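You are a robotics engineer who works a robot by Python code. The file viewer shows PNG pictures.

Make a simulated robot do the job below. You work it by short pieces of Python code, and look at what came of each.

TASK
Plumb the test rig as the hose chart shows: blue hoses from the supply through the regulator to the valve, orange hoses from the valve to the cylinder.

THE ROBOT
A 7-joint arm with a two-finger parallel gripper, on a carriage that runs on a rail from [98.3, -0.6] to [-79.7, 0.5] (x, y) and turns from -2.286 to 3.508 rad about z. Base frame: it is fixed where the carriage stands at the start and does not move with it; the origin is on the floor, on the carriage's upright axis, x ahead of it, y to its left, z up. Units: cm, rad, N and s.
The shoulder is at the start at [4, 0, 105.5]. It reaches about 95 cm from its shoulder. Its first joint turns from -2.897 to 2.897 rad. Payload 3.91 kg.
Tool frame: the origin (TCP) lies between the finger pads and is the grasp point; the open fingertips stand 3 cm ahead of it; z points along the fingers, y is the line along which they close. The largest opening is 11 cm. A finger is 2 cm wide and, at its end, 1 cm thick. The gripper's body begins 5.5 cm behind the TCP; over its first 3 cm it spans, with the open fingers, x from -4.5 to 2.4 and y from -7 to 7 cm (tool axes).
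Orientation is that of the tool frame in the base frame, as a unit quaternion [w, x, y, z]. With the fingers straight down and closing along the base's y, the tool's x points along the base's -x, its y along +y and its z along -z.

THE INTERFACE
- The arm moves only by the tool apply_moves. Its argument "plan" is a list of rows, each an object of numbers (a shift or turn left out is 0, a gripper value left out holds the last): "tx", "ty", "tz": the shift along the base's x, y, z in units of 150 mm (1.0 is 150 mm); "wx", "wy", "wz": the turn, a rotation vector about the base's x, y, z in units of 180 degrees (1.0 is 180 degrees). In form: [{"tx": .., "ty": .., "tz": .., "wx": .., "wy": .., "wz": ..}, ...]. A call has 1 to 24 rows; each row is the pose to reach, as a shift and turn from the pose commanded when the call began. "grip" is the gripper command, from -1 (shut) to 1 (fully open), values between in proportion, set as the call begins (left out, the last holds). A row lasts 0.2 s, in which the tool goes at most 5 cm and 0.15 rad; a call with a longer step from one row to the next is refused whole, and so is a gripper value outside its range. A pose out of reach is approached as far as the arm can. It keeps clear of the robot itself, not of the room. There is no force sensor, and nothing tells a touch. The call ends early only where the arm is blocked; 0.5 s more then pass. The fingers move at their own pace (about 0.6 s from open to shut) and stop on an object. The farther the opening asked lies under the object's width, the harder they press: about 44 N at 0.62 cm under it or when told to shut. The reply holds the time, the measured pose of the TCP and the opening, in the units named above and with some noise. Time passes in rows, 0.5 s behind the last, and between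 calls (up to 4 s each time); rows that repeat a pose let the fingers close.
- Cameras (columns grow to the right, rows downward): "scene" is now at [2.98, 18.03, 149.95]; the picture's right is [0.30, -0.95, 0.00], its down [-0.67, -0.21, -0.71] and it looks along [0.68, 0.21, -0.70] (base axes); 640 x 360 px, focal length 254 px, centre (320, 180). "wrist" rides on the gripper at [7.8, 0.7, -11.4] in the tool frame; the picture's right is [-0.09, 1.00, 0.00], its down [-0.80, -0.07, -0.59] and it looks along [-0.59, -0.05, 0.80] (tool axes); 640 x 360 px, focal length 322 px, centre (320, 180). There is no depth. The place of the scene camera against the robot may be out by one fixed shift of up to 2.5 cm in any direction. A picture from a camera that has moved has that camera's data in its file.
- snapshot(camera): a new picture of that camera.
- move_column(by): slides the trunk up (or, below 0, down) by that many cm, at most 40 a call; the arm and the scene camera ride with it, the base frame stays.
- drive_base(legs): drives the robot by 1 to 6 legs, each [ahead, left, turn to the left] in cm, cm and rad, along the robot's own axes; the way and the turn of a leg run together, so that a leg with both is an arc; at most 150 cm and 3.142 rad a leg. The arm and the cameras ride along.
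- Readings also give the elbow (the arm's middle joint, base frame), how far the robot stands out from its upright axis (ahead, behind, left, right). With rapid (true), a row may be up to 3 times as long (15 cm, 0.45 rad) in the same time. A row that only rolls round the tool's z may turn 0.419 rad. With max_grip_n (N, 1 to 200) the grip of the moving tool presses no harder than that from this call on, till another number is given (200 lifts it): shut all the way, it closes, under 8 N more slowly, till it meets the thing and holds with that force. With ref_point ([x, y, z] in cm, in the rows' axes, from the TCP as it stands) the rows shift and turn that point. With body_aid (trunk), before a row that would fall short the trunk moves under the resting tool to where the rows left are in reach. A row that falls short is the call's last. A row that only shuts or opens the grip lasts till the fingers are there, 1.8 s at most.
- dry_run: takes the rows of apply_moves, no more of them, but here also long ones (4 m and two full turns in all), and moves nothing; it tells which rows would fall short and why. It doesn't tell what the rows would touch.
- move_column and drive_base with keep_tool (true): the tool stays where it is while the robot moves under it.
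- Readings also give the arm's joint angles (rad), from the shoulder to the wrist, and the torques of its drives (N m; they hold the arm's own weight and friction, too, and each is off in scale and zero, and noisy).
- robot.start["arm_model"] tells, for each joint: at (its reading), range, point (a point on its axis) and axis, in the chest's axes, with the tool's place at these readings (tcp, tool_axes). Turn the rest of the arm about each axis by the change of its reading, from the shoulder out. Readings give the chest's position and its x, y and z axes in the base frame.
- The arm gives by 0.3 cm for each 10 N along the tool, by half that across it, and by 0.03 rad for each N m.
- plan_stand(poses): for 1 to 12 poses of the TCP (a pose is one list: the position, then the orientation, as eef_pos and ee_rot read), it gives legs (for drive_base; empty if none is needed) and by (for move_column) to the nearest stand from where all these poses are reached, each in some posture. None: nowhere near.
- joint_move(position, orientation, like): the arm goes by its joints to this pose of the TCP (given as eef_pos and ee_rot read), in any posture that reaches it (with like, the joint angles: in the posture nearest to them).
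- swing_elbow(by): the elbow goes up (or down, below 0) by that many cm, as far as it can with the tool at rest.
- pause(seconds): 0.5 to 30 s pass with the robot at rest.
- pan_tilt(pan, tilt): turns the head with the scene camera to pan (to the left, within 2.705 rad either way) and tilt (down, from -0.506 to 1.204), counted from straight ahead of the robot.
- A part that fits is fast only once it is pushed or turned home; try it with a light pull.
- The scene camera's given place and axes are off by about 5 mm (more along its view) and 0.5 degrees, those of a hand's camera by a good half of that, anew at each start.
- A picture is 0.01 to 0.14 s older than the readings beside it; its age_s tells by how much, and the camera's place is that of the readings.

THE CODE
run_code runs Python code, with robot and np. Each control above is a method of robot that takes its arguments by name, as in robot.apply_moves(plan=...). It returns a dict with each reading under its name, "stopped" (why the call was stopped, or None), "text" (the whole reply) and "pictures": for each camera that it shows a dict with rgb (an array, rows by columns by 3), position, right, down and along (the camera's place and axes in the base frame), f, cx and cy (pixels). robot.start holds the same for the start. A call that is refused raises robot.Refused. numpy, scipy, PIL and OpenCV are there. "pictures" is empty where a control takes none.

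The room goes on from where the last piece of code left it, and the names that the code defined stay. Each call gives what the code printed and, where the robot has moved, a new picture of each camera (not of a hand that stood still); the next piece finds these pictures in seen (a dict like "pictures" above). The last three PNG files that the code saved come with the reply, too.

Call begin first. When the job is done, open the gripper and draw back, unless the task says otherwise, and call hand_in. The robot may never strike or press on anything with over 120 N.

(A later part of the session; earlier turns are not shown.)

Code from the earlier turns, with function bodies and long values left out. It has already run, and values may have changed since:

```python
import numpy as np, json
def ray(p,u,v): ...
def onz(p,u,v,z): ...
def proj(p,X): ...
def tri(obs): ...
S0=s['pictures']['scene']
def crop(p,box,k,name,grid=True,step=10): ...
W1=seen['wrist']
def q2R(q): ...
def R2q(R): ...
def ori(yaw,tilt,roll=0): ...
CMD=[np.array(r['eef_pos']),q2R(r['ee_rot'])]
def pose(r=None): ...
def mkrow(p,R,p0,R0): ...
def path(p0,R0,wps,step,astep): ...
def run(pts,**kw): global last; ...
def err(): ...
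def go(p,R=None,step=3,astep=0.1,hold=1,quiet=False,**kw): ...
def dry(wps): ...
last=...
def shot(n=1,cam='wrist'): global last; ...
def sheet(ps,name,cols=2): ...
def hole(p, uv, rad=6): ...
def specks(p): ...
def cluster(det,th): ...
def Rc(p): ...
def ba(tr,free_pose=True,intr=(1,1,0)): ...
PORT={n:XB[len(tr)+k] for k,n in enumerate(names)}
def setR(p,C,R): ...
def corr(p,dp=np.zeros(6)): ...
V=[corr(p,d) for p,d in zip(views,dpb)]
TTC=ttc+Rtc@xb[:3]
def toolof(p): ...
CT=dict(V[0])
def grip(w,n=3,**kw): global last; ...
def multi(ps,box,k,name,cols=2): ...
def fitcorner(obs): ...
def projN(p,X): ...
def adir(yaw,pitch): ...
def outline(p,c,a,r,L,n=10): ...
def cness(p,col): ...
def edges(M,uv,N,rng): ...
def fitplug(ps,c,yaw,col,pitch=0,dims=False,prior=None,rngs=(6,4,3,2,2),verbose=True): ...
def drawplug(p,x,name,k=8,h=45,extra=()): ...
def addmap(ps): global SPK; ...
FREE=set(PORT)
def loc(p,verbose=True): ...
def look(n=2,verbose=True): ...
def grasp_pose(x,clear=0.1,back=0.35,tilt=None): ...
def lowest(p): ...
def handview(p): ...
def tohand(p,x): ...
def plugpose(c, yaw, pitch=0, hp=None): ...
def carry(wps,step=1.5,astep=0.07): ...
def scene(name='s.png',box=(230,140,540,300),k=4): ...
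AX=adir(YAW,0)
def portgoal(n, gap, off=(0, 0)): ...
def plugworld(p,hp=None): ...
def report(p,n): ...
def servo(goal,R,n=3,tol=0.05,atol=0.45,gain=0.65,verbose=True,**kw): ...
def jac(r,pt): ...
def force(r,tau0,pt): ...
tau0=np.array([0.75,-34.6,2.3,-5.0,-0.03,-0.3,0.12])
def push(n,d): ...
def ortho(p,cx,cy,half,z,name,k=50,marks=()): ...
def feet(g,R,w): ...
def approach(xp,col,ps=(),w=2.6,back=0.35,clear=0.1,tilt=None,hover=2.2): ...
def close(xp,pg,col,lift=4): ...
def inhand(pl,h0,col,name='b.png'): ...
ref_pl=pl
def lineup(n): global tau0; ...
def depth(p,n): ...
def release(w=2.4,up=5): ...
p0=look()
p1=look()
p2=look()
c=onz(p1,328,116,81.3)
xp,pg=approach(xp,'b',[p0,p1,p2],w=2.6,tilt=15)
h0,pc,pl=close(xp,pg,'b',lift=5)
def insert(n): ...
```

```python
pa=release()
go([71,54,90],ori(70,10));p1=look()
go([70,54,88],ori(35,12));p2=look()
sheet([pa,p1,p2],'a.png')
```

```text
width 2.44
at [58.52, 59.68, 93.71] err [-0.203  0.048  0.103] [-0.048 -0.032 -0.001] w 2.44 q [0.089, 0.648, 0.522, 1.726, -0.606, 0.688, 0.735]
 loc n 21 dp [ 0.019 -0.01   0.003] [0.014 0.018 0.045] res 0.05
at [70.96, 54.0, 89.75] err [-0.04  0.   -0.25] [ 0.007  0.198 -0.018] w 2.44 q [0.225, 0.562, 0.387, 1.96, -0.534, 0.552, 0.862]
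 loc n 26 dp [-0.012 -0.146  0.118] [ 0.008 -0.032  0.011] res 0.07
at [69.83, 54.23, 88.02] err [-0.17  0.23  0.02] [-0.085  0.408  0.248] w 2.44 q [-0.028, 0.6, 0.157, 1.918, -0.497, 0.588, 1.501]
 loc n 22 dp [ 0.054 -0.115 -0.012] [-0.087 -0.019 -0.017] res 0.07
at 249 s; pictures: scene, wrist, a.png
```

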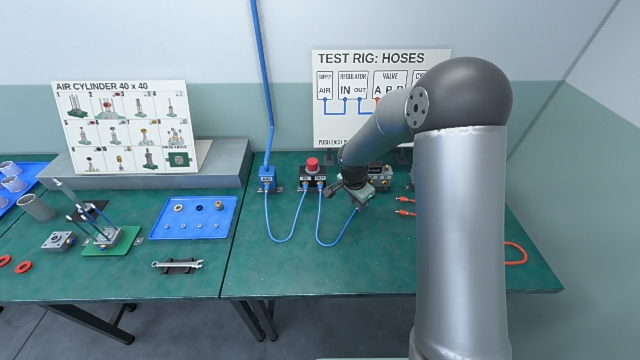

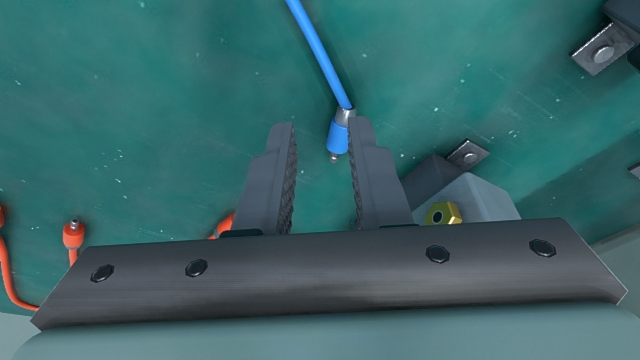

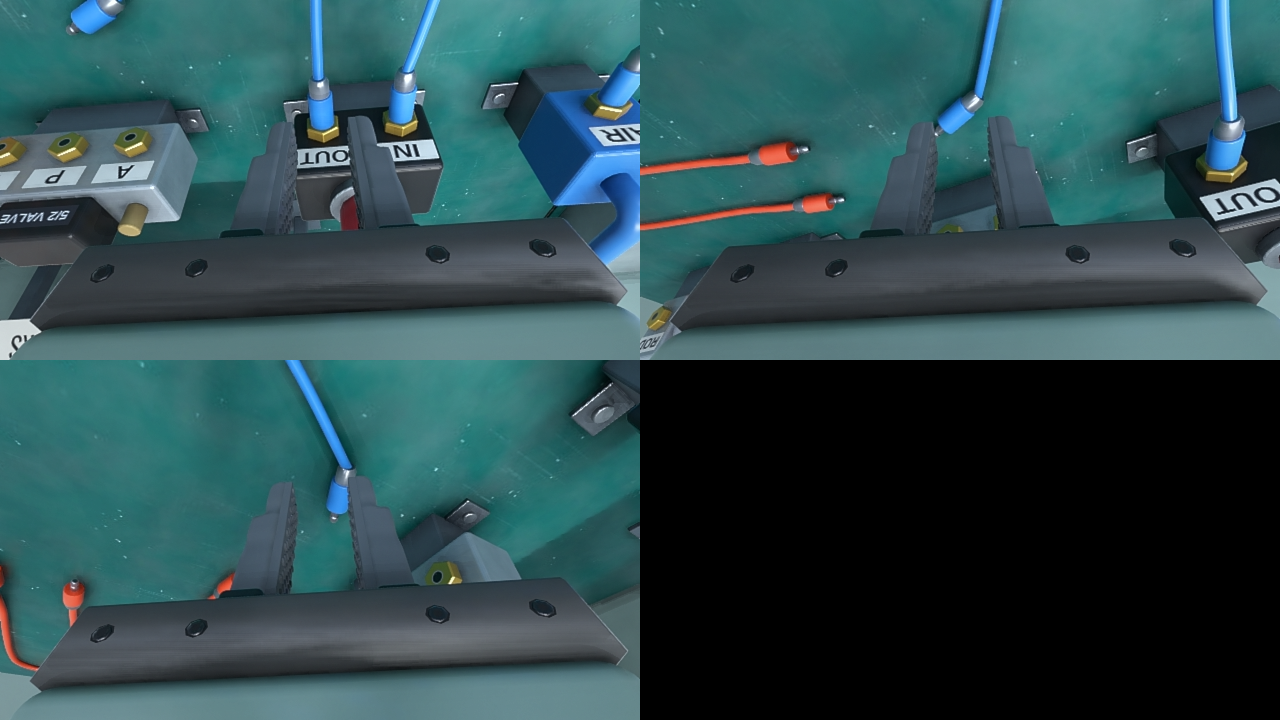

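```python
c=tri([(p1,314,116),(p2,339,138),(pa,97,17)])[0];print(c);c[2]=81
xp=fitplug([p1,p2,pa],c,20,'b');drawplug(p1,xp,'c.png')
for uv in ((85,247),(565,218),(30,320),(628,290),(605,243)):
    o,d=ray(CT,*uv);print(uv,o+d*(2.2-o[0])/d[0])
print('valve top front L',tri([(corr(W1),386.5,176),(V[1],441,164),(V[0],381,138)]))
print('valve top front R',tri([(corr(W1),286,183),(V[1],265,174),(V[0],274,146)]))
def body(g,R): return np.array([g+R@[x,y,z] for x in(2.2,-4.7) for y in(-7,7) for z in(-5.6,-8.6)])
g,R=grasp_pose(xp);print(body(g,R), g+R@TTC)
crop(V[1],(250,90,460,230),5,'a.png')
```

```text
[72.9   57.717 80.799]
plug [72.577 57.466 81.049 20.285  2.1    0.75   2.26 ] n [18, 17, 18] res 0.21
(85, 247) [ 2.2   -5.409 -5.858]
(565, 218) [ 2.2    5.429 -5.883]
(30, 320) [ 2.2   -5.39  -7.667]
(628, 290) [ 2.2    5.417 -7.669]
(605, 243) [ 2.2    5.751 -6.625]
valve top front L (array([69.43 , 64.315, 90.142]), [array([0.3, 0. ]), array([ 0.3, -3.3]), array([-0.5,  2. ])])
valve top front R (array([82.999, 63.911, 90.283]), [array([0.1, 0. ]), array([-0.6, -2.6]), array([0.3, 1.6])])
[[70.512 49.267 88.228]
 [69.784 48.997 91.126]
 [65.658 62.398 88.228]
 [64.93  62.129 91.126]
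 [76.763 51.577 90.014]
 [76.035 51.308 92.912]
 [71.91  64.709 90.014]
 [71.182 64.44  92.912]] [61.816 54.12  92.07 ]
at 249 s; pictures: c.png, a.png
```

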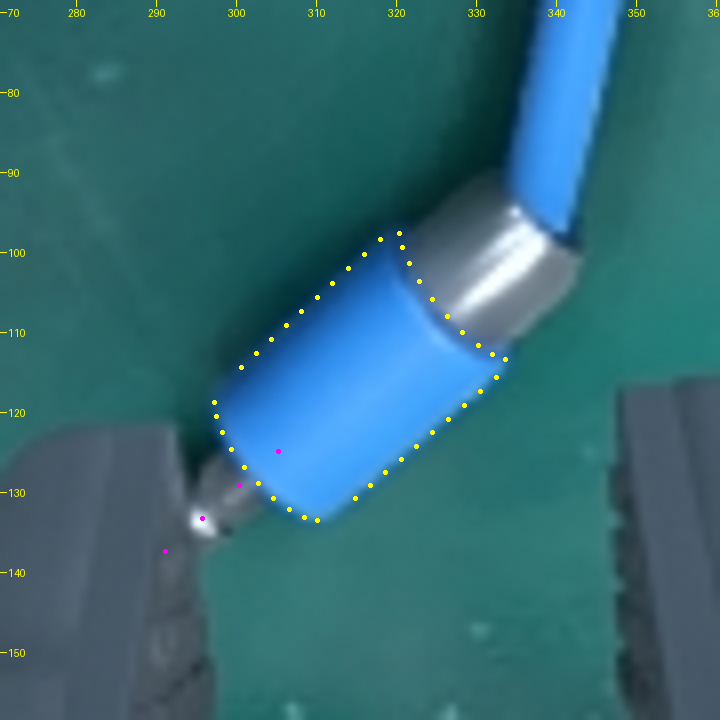

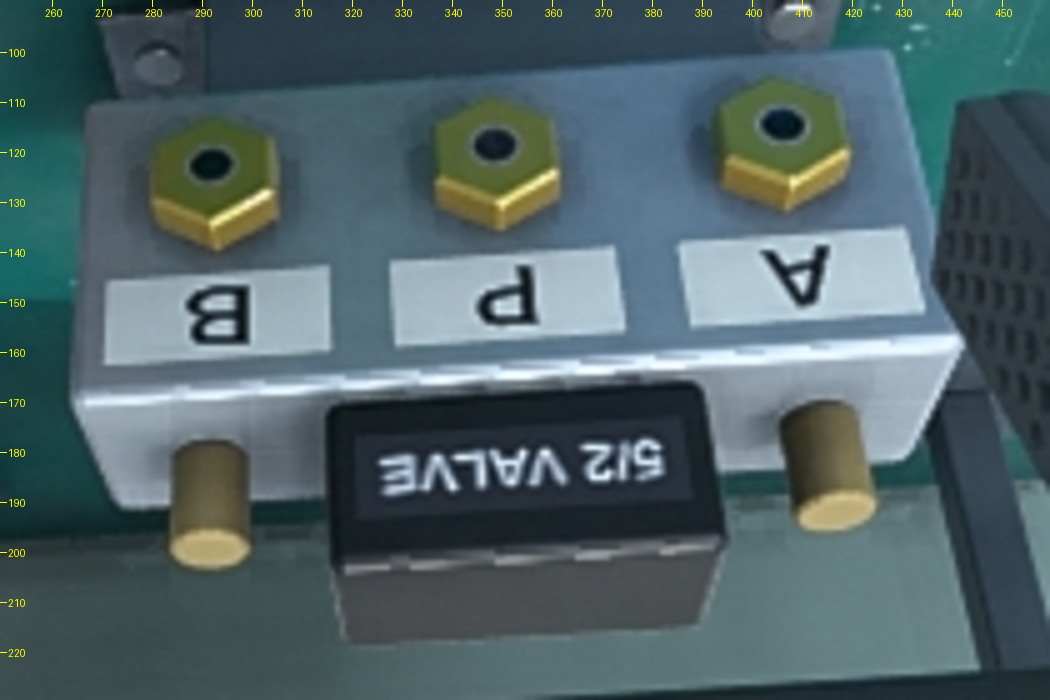

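```python
g,R=grasp_pose(xp,tilt=20);print(body(g,R))
xp,pg=approach(xp,'b',[p1,p2,pa],w=2.4,tilt=20)
print(last['joint torques'],*err())
sp=scene('a.png',(320,150,420,230),10)
```

```text
[[69.881 49.033 87.887]
 [68.919 48.678 90.706]
 [65.027 62.165 87.887]
 [64.065 61.809 90.706]
 [75.963 51.281 90.247]
 [75.    50.926 93.066]
 [71.109 64.413 90.247]
 [70.147 64.057 93.066]]
width 2.44
 loc n 21 dp [0.001 0.013 0.014] [0.047 0.008 0.069] res 0.11
plug [72.584 57.471 81.011 21.35   1.537  0.75   2.26 ] n [30, 19, 20, 15] res 0.25
  servo e [ 0.051 -0.011  0.069] [-0.072 -0.07  -0.227] low 0.83
  servo e [ 0.052 -0.005 -0.042] [-0.098 -0.06  -0.215] low 0.14
[0.53, -30.71, -0.97, -3.61, -0.08, 0.05, 0.12] [-0.023  0.133  0.101] [ 0.183 -0.022  0.225]
at 255 s; pictures: scene, wrist, a.png
```

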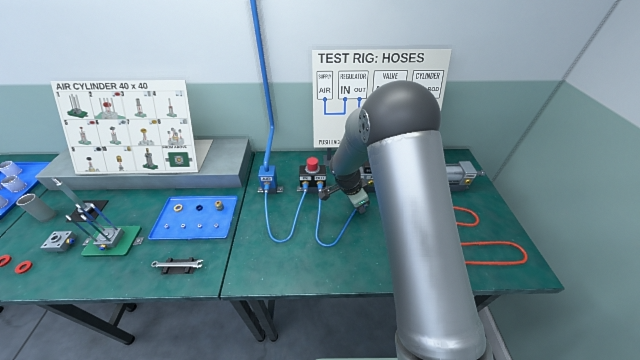

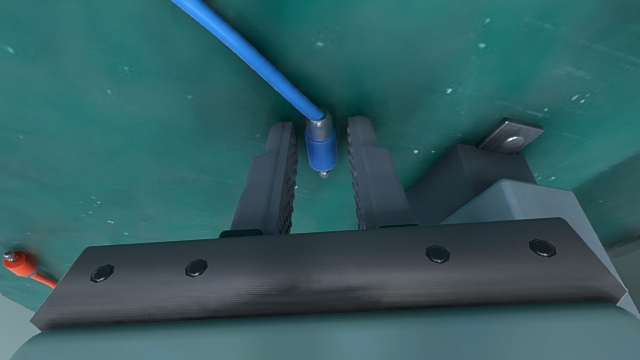

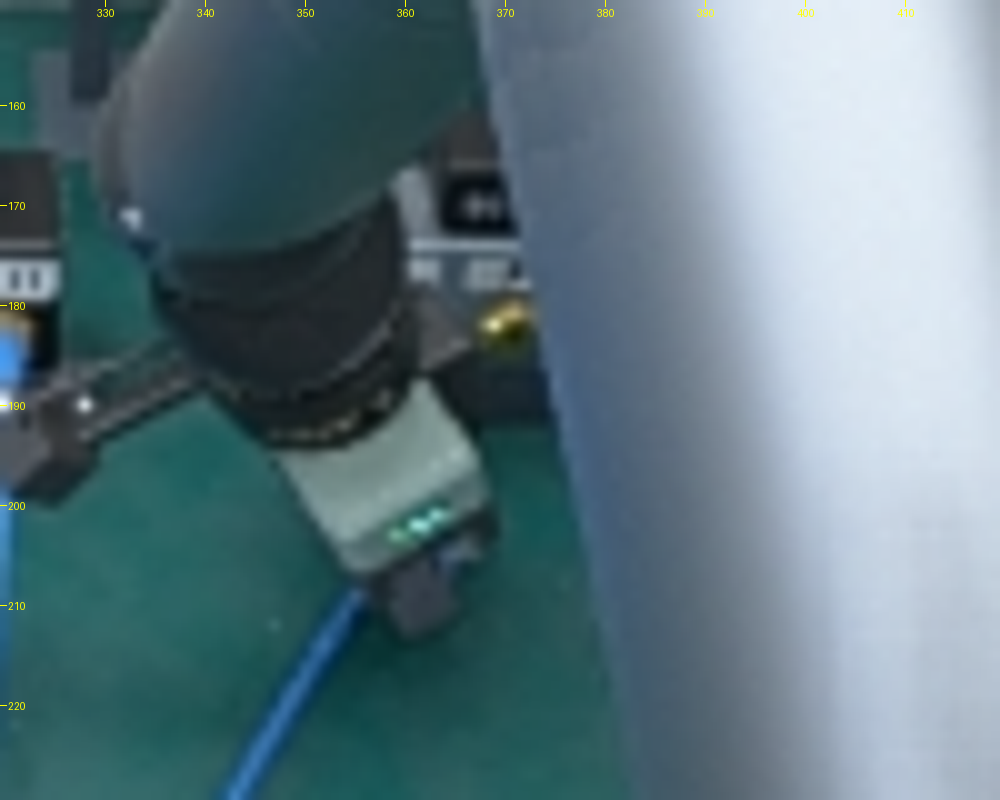

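```python
def close(xp,pg,col,lift=4,dy=0):
    h0=tohand(pg,xp);print('expected',h0)
    grip(0,5)
    pc=look(2,verbose=False)
    go(CMD[0]+[0,0,0.8],step=0.8,quiet=True,hold=0)
    go(CMD[0]+[0,dy,lift-0.8],step=1)
    pl=look(3,verbose=False)
    return h0,pc,pl
h0,pc,pl=close(xp,pg,'b',lift=5,dy=-2)
h=inhand(pl,h0,'b')
multi([ref_pl,pg,pl],(290,95,355,195),6,'a.png',3)
```

```text
expected [ 1.302 -0.06  -2.531 -0.212 -3.442  0.75   2.26 ]
width 1.34
at [71.25, 54.81, 88.16] err [ 0.017  0.033 -0.179] [ 0.183 -0.022  0.225] w 1.34 q [-0.204, 0.616, -0.023, 1.894, -0.572, 0.635, 1.827]
plug [ 1.349 -0.008 -2.548  0.079 -2.771  0.75   2.26 ] n [16] res 0.2
at 259 s; pictures: scene, wrist, b.png, a.png
```

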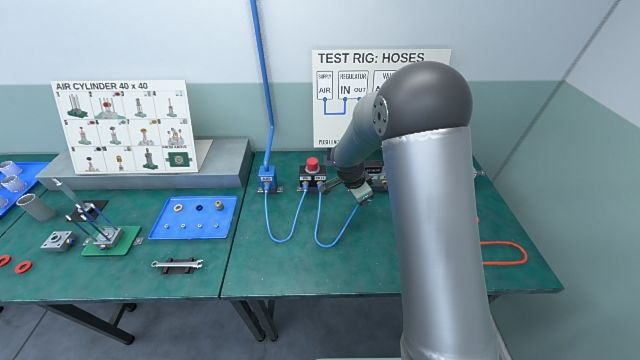

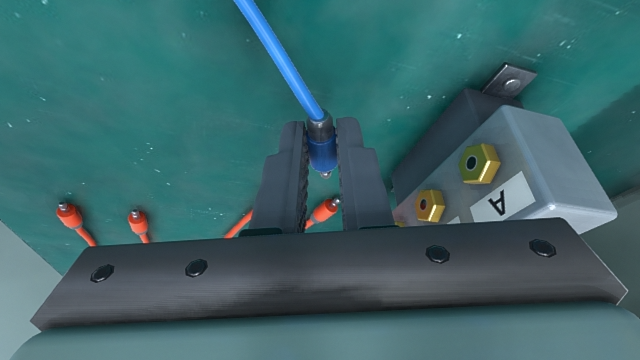

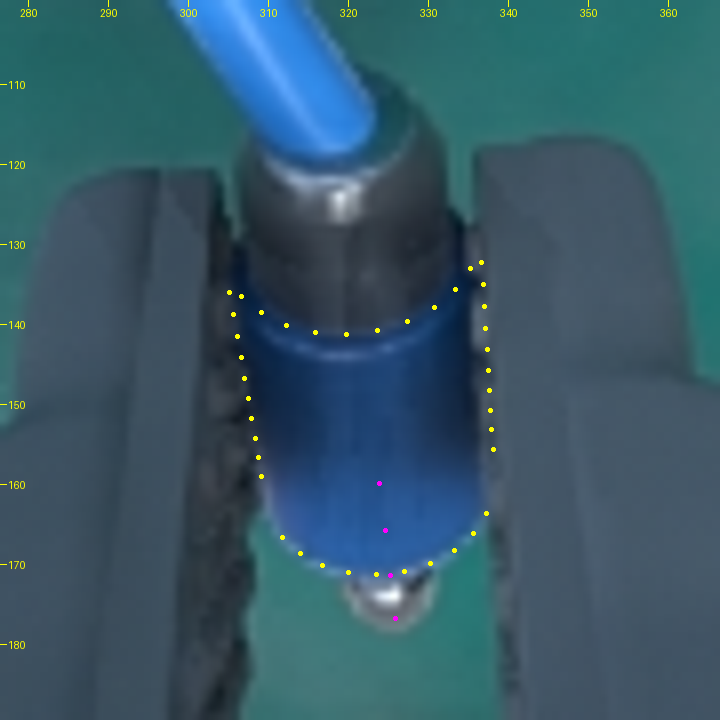

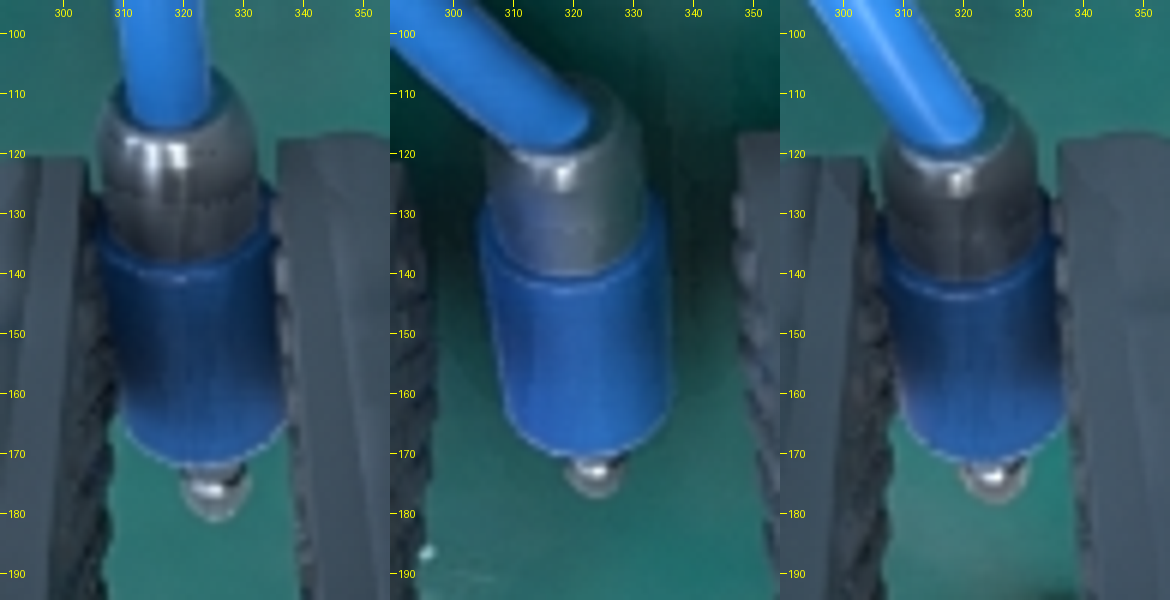

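```python
HP=np.array([1.35,-0.02,-2.54,-0.2,-3.1])
carry([([75,56,86.2],60),([76.2,57.5,86.2],88)])
p=lineup('P')
```

```text
[76.12, 56.07, 88.68] [-0.013  0.054  0.017] [-0.031 -0.163 -0.197] 1.34 [0.414, 0.593, 0.459, 2.002, -0.73, 0.36, 0.604]
  servo e [ 0.071 -0.034 -0.09 ] [ 0.188  0.225 -0.136] low 5.51
  servo e [ 0.069 -0.036 -0.094] [ 0.184  0.225 -0.137] low 5.52
  servo e [ 0.055 -0.029  0.05 ] [-0.105 -0.102 -0.128] low 5.38
  servo e [ 0.04  -0.046  0.052] [-0.101 -0.128 -0.143] low 5.37
P tip lateral -0.055 vertical -0.045 depth -0.250 yaw 89.74 pitch 0.10 | cmd-meas [ 0.131 -0.091 -0.067]
at 268 s; pictures: scene, wrist, a.png
```

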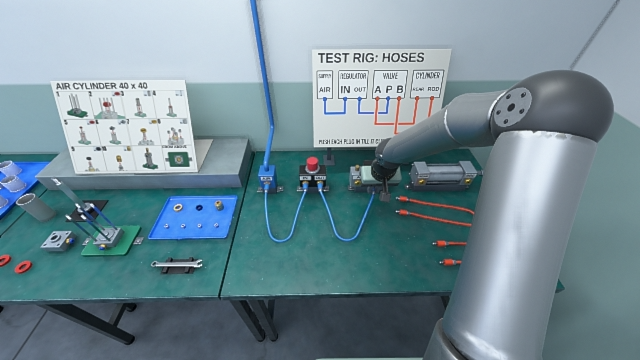

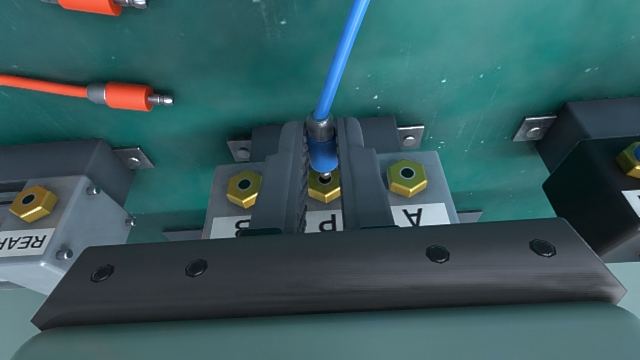

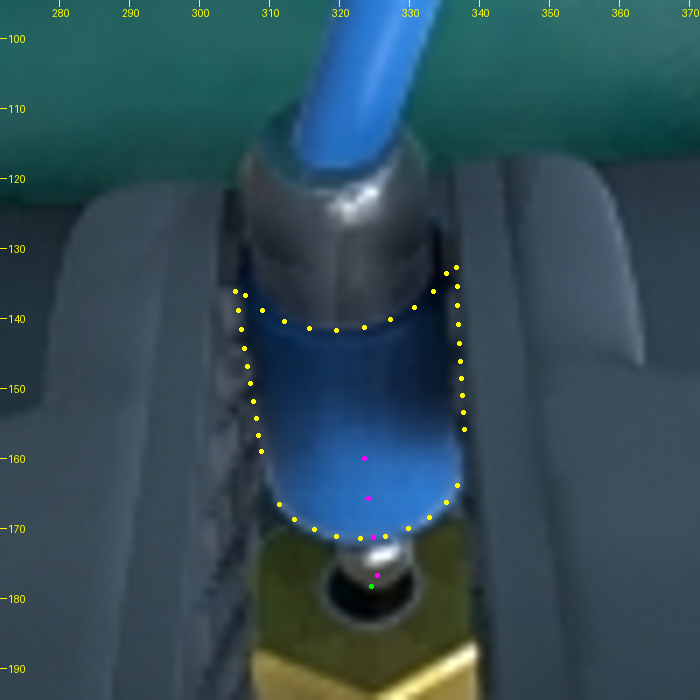

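```python
print(insert('P'))
```

```text
P tip lateral 0.010 vertical -0.011 depth 0.300 yaw 89.70 pitch 0.03 | cmd-meas [ 0.071 -0.144 -0.106]
    F [-0.5  2.9 -2.1] w 1.34
P tip lateral 0.010 vertical -0.019 depth 0.500 yaw 89.69 pitch 0.01 | cmd-meas [ 0.072  0.055 -0.1  ]
    F [-0.7  5.5 -3.6] w 1.34
P tip lateral 0.010 vertical -0.013 depth 0.800 yaw 89.83 pitch -0.05 | cmd-meas [ 0.058  0.053 -0.109]
    F [ 1.1  6.7 -3.3] w 1.34
P tip lateral 0.019 vertical -0.021 depth 0.922 yaw 89.73 pitch -0.21 | cmd-meas [ 0.06   0.224 -0.113]
    F [-0.7 11.3 -5.6] w 1.34
P tip lateral 0.017 vertical -0.028 depth 1.226 yaw 89.73 pitch -0.27 | cmd-meas [ 0.063  0.217 -0.11 ]
    F [-0.8 11.3 -5.2] w 1.34
P tip lateral 0.012 vertical -0.033 depth 1.383 yaw 89.74 pitch -0.39 | cmd-meas [ 0.07   0.355 -0.113]
    F [-0.7 14.7 -5. ] w 1.34
P tip lateral 0.015 vertical -0.027 depth 1.390 yaw 89.72 pitch 0.79 | cmd-meas [ 0.058 -0.496 -0.038]
    F [ 1.  -9.6  1. ] w 1.34
pull: depth change 0.0073751712718419515
True
at 278 s; pictures: scene, wrist, b.png
```

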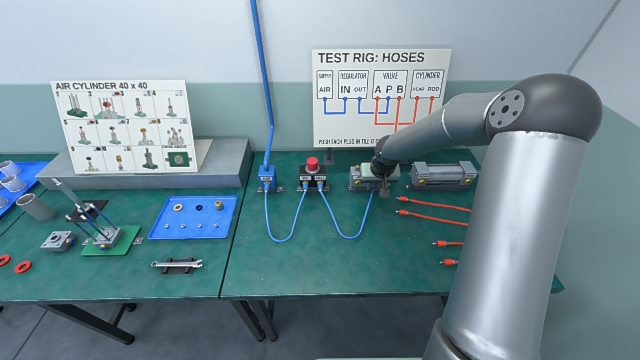

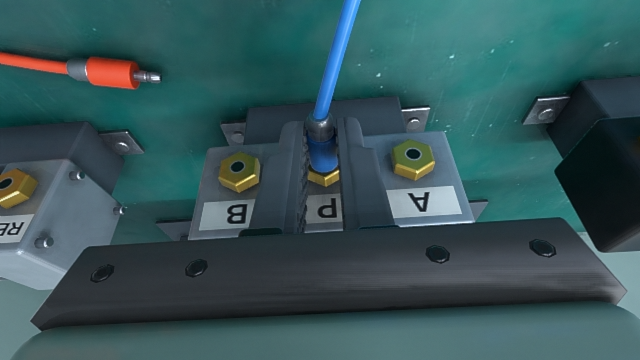

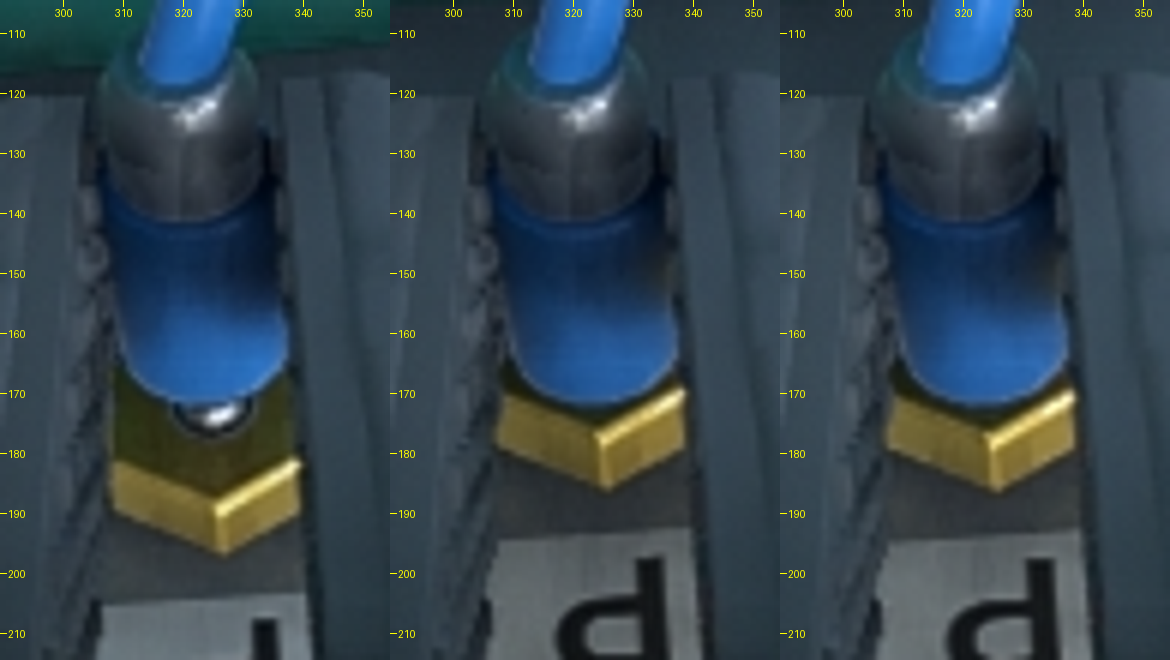

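```python
pa=release()
go([76,45,97],ori(90,0));pb=look()
go([84,48,95],ori(140,0));pc_=look()
go([90,53,89],ori(166,10));p2=look()
sheet([pa,pb,pc_,p2],'a.png')
```

```text
width 2.46
at [76.15, 59.32, 93.57] err [-0.119  0.094 -0.023] [-0.109 -0.076  0.242] w 2.46 q [0.517, 0.593, 0.607, 1.871, -0.642, 0.52, 0.459]
 loc n 15 dp [ 0.06  -0.078 -0.018] [-0.029 -0.036  0.03 ] res 0.04
at [76.03, 45.01, 97.06] err [0.03 0.01 0.06] [ 0.    -0.     0.324] w 2.46 q [0.737, 0.372, 0.794, 2.107, -0.368, 0.801, 0.26]
 loc n 28 dp [ 0.057  0.004 -0.021] [-0.005 -0.085 -0.078] res 0.06
at [84.03, 48.03, 95.16] err [0.03 0.03 0.16] [-0.323  0.118  0.23 ] w 2.46 q [0.942, 0.574, 0.911, 1.977, -0.592, 0.883, -0.607]
 loc n 24 dp [ 0.103 -0.013 -0.053] [-0.021 -0.043 -0.036] res 0.05
at [89.93, 53.25, 89.15] err [-0.07  0.25  0.15] [-0.271 -0.027  0.415] w 2.46 q [1.045, 0.908, 0.972, 1.756, -0.7, 0.918, -1.176]
 loc n 16 dp [ 0.098 -0.037 -0.043] [-0.011 -0.003 -0.023] res 0.06
at 288 s; pictures: scene, wrist, a.png
```

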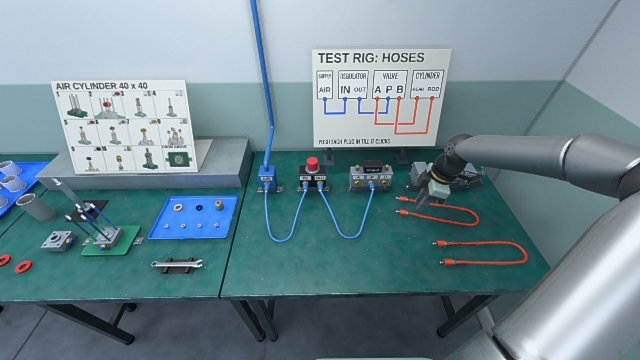

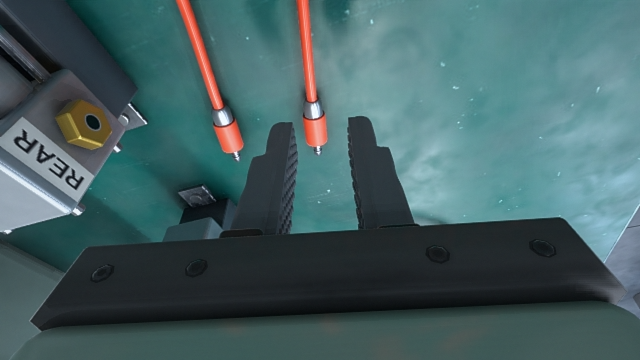

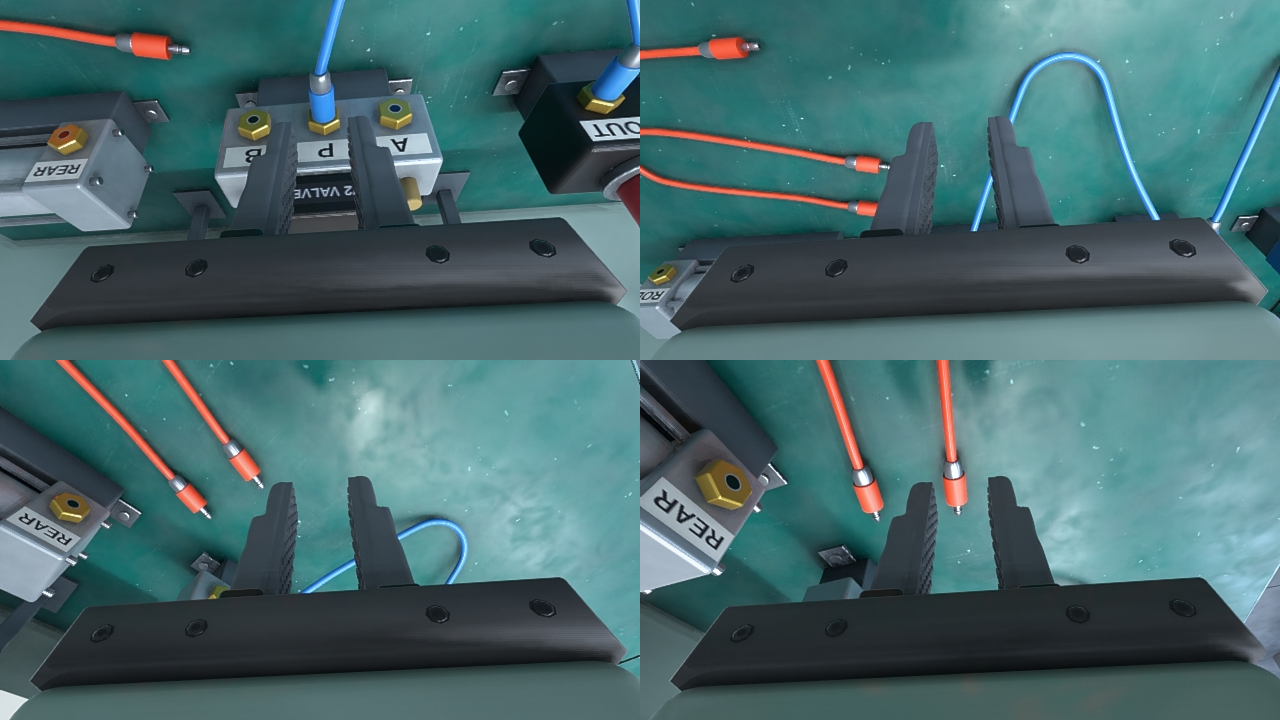

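```python
print(last['elbow'], 'wall', onz(seen['scene'],500,350,0), onz(S0,400,205,0))
for z in (80.55,82,83,84,85): print(z,onz(pb,425,55,z), proj(pc_,onz(pb,425,55,z)))
c=onz(p2,316,130,81.2);c[2]=80.95
xp=fitplug([p2,pc_,V[4],V[13]],c,166,'o');drawplug(p2,xp,'c.png')
print(body(*grasp_pose(xp)))
assert abs(xp[2]-80.95)<0.2
xp,pg=approach(xp,'o',[p2,pc_,V[4],V[13]],w=2.6,tilt=15)
h0,pc,pl=close(xp,pg,'o',lift=6)
h=inhand(pl,h0,'o')
multi([ref_pl,pg,pl],(290,95,355,195),6,'a.png',3)
```

```text
[98.97, 21.48, 127.23] wall [148.074  28.64    0.   ] [140.304  -3.07    0.   ]
80.55 [67.463 45.815 80.55 ] [458.67  169.646]
82 [67.889 45.379 82.   ] [465.988 173.146]
83 [68.182 45.078 83.   ] [471.493 175.778]
84 [68.475 44.778 84.   ] [477.421 178.613]
85 [68.769 44.477 85.   ] [483.823 181.674]
plug [ 86.198  54.824  80.97  166.408   2.163   0.75    2.26 ] n [39, 40, 38, 32] res 0.25
[[92.483 60.481 88.228]
 [93.238 60.298 91.126]
 [89.193 46.873 88.228]
 [89.947 46.69  91.126]
 [86.005 62.047 90.014]
 [86.759 61.864 92.912]
 [82.714 48.439 90.014]
 [83.469 48.257 92.912]]
width 2.66
 loc n 13 dp [ 0.135 -0.023  0.004] [-0.018  0.013 -0.   ] res 0.07
plug [ 86.216  54.806  80.977 165.945   1.127   0.75    2.26 ] n [38, 38, 39, 38, 32] res 0.24
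  servo e [ 0.024 -0.019  0.009] [ 0.115  0.121 -0.378] low 0.89
  servo e [-0.125 -0.024 -0.039] [ 0.098  0.053 -0.362] low 0.14
  servo e [-0.016 -0.01  -0.046] [0.085 0.136 0.154] low 0.14
expected [ 1.225 -0.01  -2.454  0.155  1.279  0.75   2.26 ]
width 1.32
at [87.21, 54.3, 89.36] err [-0.047 -0.021 -0.006] [-0.181 -0.066 -0.033] w 1.32 q [1.04, 0.942, 1.012, 1.747, -0.656, 0.897, -1.171]
plug [ 1.926 -0.052 -3.044 -0.188  3.088  0.75   2.26 ] n [30] res 0.25
at 300 s; pictures: scene, wrist, c.png, b.png, a.png
```

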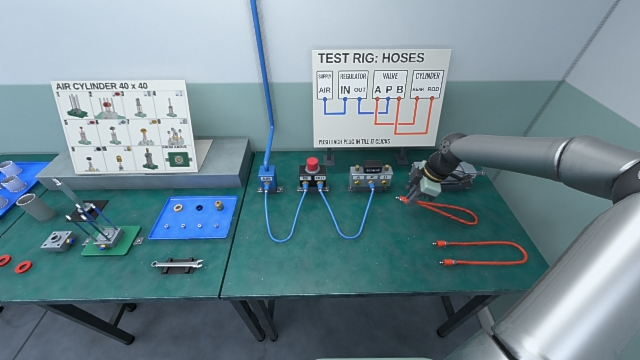

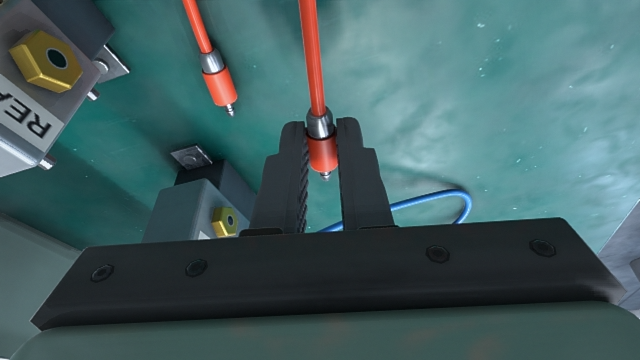

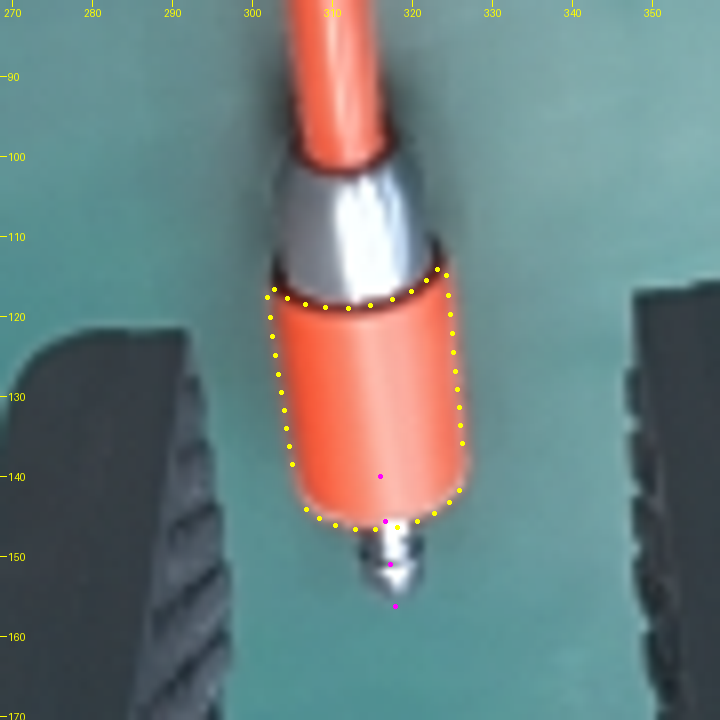

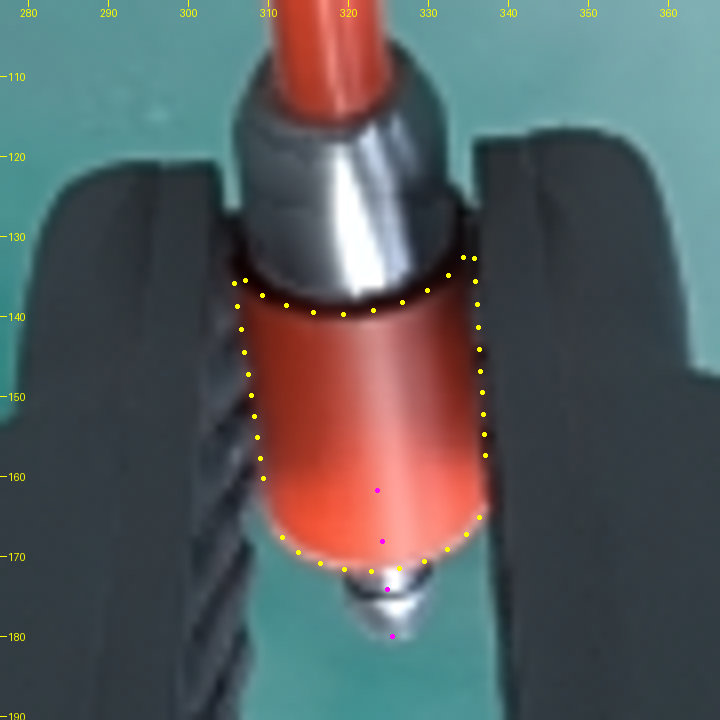

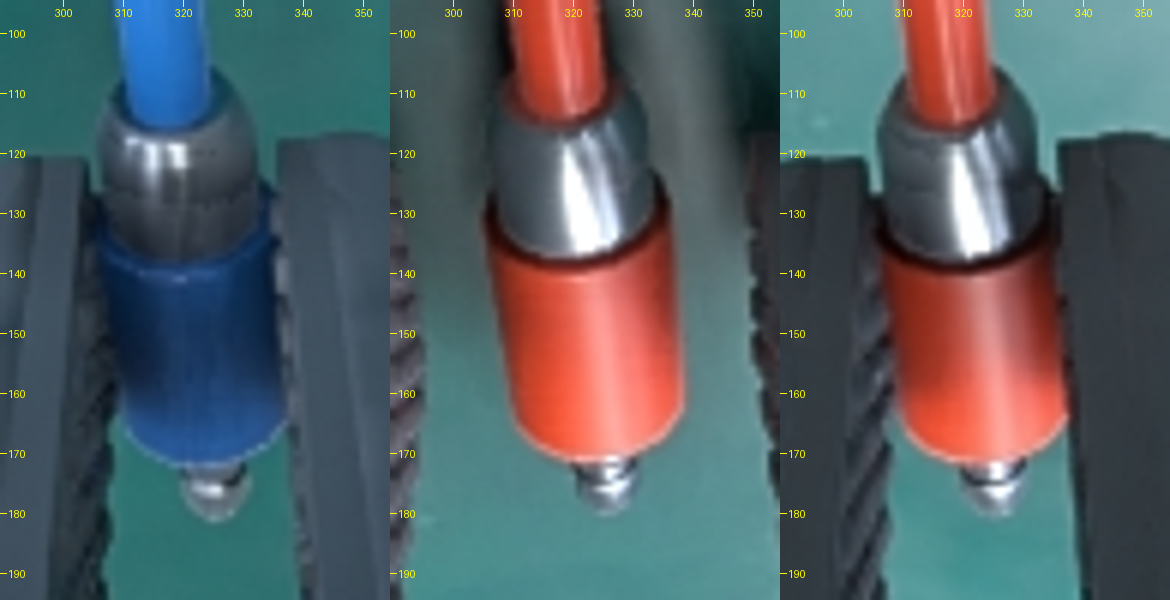

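```python
HP=np.array([1.225,-0.02,-2.46,-0.2,1.3])
carry([([85,54.5,90],160,-12),([81,55,90],142,-12)])
sp=scene('a.png',(300,150,560,300),5)
print(last['elbow'])
```

```text
[81.42, 54.65, 92.54] [-0.064  0.048 -0.136] [ 0.06  -0.042  0.355] 1.32 [0.775, 0.733, 0.857, 1.796, -0.66, 0.911, -0.567]
[90.4, 24.93, 132.1]
at 302 s; pictures: scene, wrist, a.png
```

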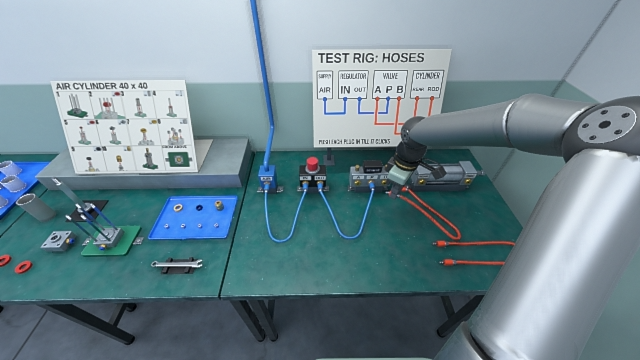

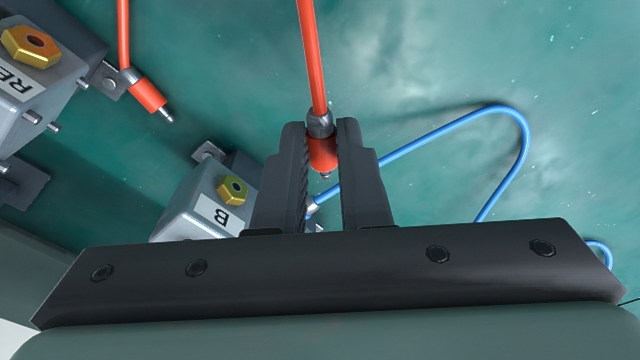

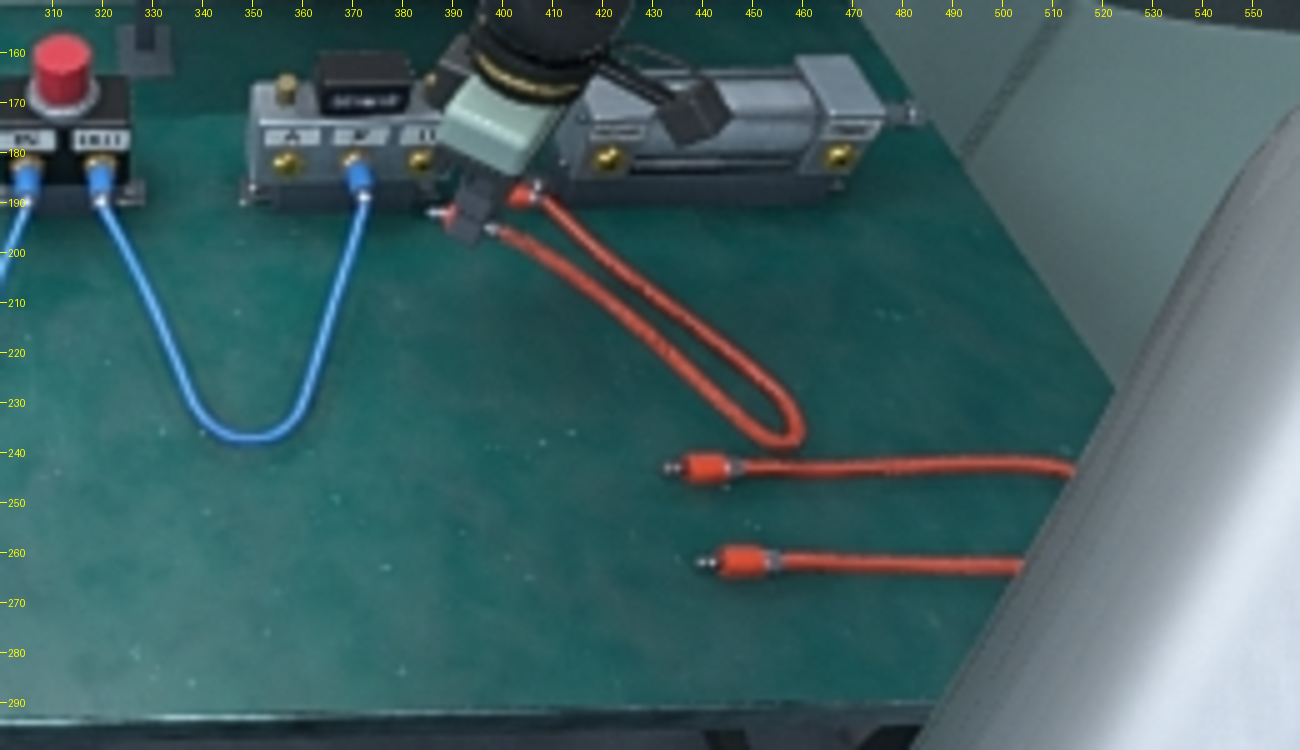

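```python
carry([([79,53,90.5],122,-14)],step=1,astep=0.05)
sp=scene('a.png',(300,150,560,300),4)
carry([([77,51,90],105,-12)],step=1,astep=0.05)
sp=scene('b.png',(300,150,560,300),4)
```

```text
[79.33, 52.71, 93.09] [ 0.061  0.17  -0.106] [0.081 0.227 0.32 ] 1.32 [0.698, 0.644, 0.778, 1.862, -0.574, 0.88, -0.225]
[77.12, 50.55, 92.8] [-0.027  0.159  0.124] [ 0.028 -0.029  0.332] 1.32 [0.656, 0.569, 0.733, 1.97, -0.531, 0.771, 0.089]
at 306 s; pictures: scene, wrist, a.png, b.png
```

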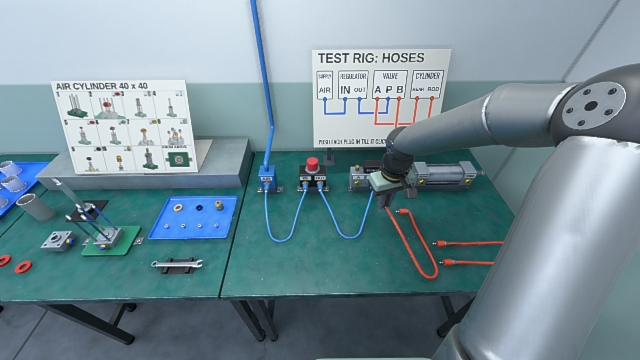

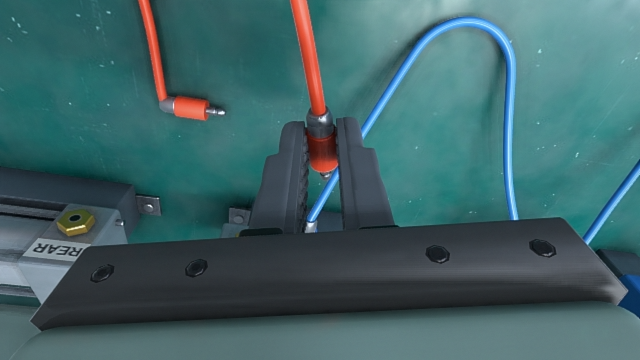

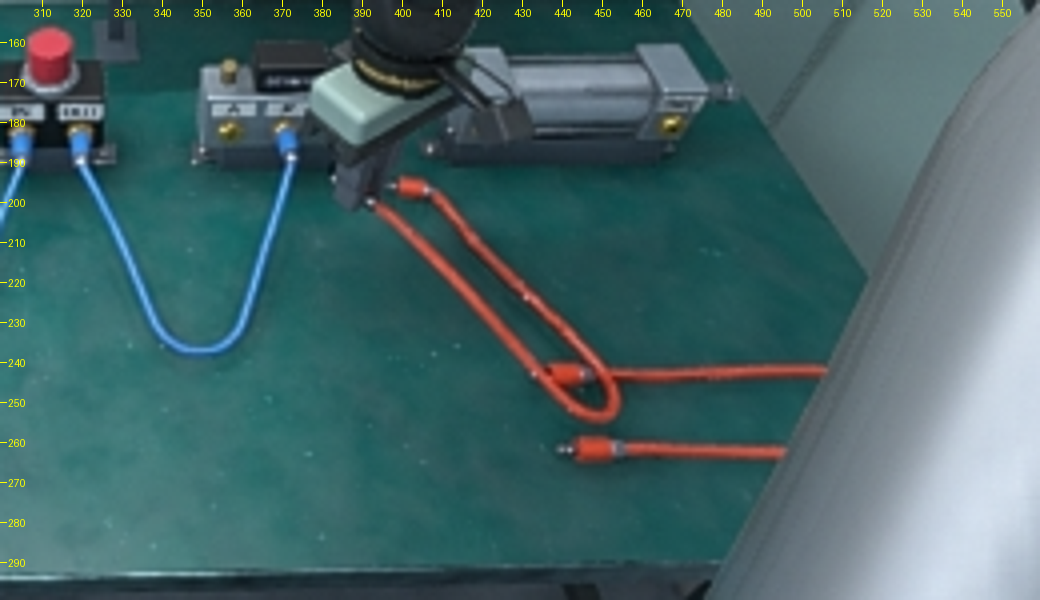

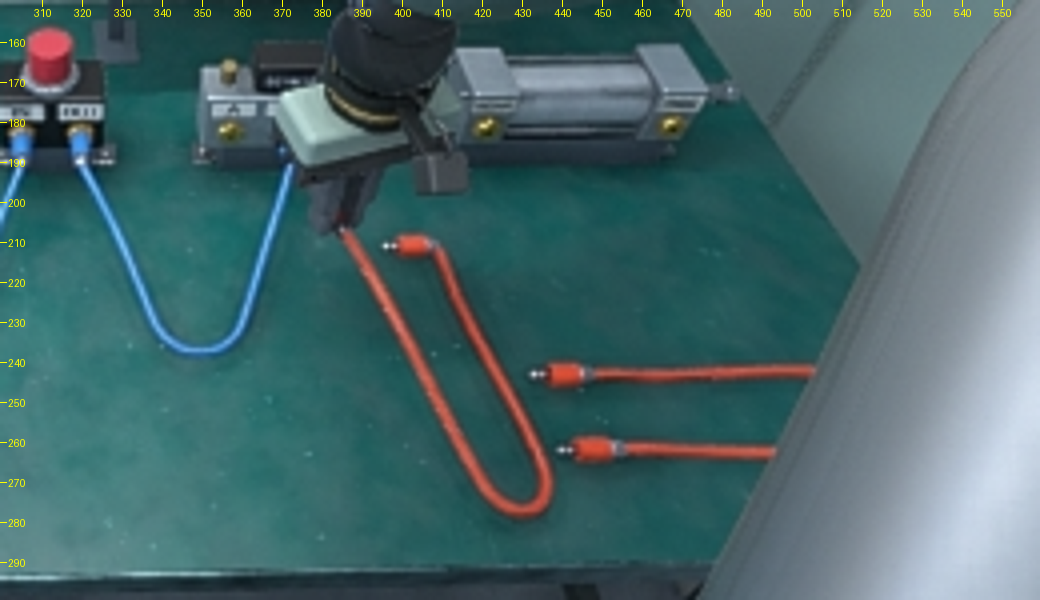

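```python
carry([([72.5,53,90],88,-8),([71.6,56.5,89.5],86,-4)],step=1,astep=0.05)
sp=scene('a.png',(300,150,560,300),4)
carry([([71.6,58.8,88],89,0),([71.6,59.2,86.4],89.6,0)],step=0.8,astep=0.05)
sp=scene('b.png',(300,150,560,300),4)
```

```text
[71.54, 55.56, 92.12] [0.025 0.049 0.057] [-0.037  0.042  0.226] 1.32 [0.393, 0.581, 0.569, 1.904, -0.559, 0.635, 0.553]
[71.59, 58.18, 89.0] [0.014 0.149 0.113] [-0.053  0.195 -0.102] 1.32 [0.358, 0.665, 0.522, 1.874, -0.672, 0.52, 0.581]
at 311 s; pictures: scene, wrist, a.png, b.png
```

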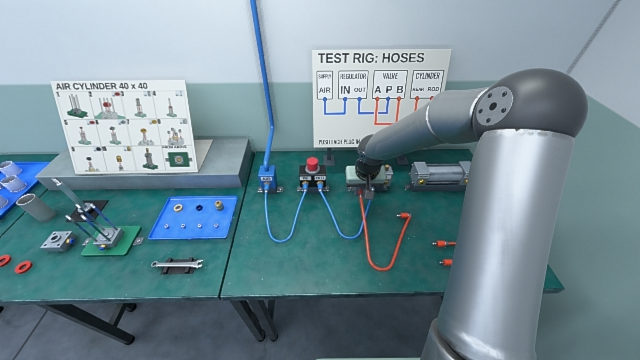

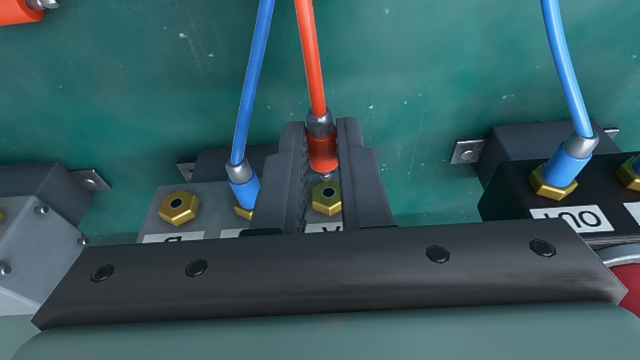

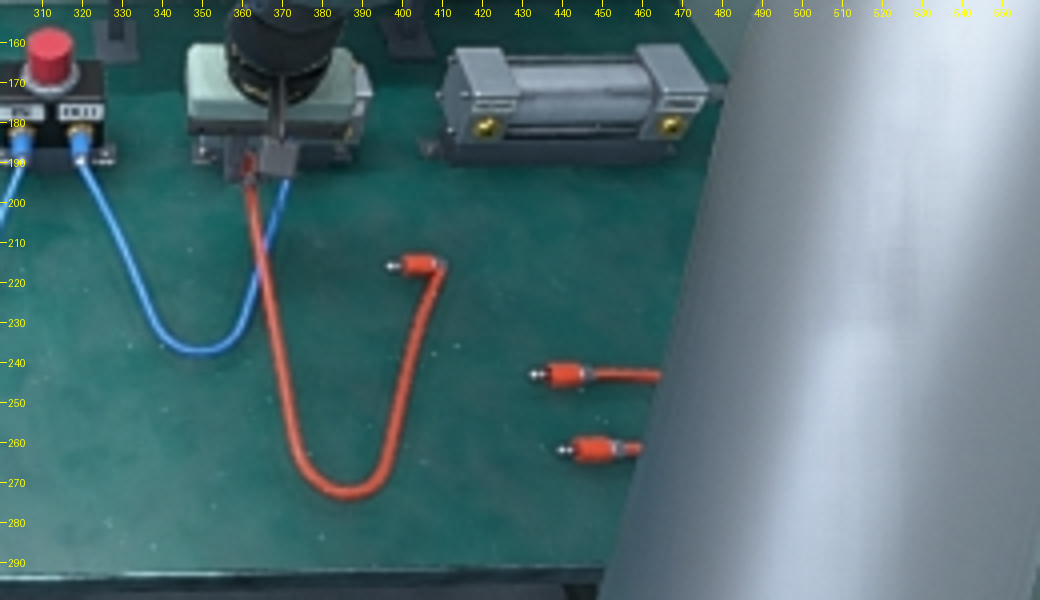

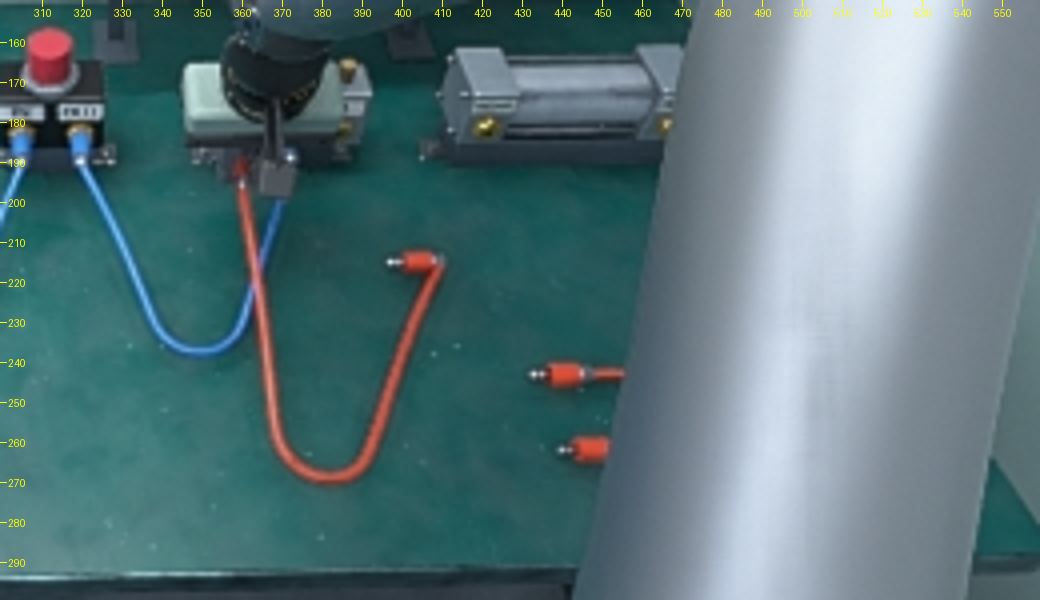

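```python
p=lineup('A')
```

```text
servo e [-0.007 -0.149 -0.025] [ 0.072 -0.139  0.156] low 5.46
  servo e [-0.003 -0.045 -0.025] [ 0.067 -0.141 -0.366] low 5.46
  servo e [ 0.035  0.057 -0.107] [ 0.139 -0.101 -0.333] low 5.55
  servo e [0.018 0.006 0.042] [ 0.048 -0.125 -0.362] low 5.4
A tip lateral -0.047 vertical -0.045 depth -0.308 yaw 89.96 pitch -0.05 | cmd-meas [ 0.037 -0.054 -0.044]
at 315 s; pictures: scene, wrist, a.png
```

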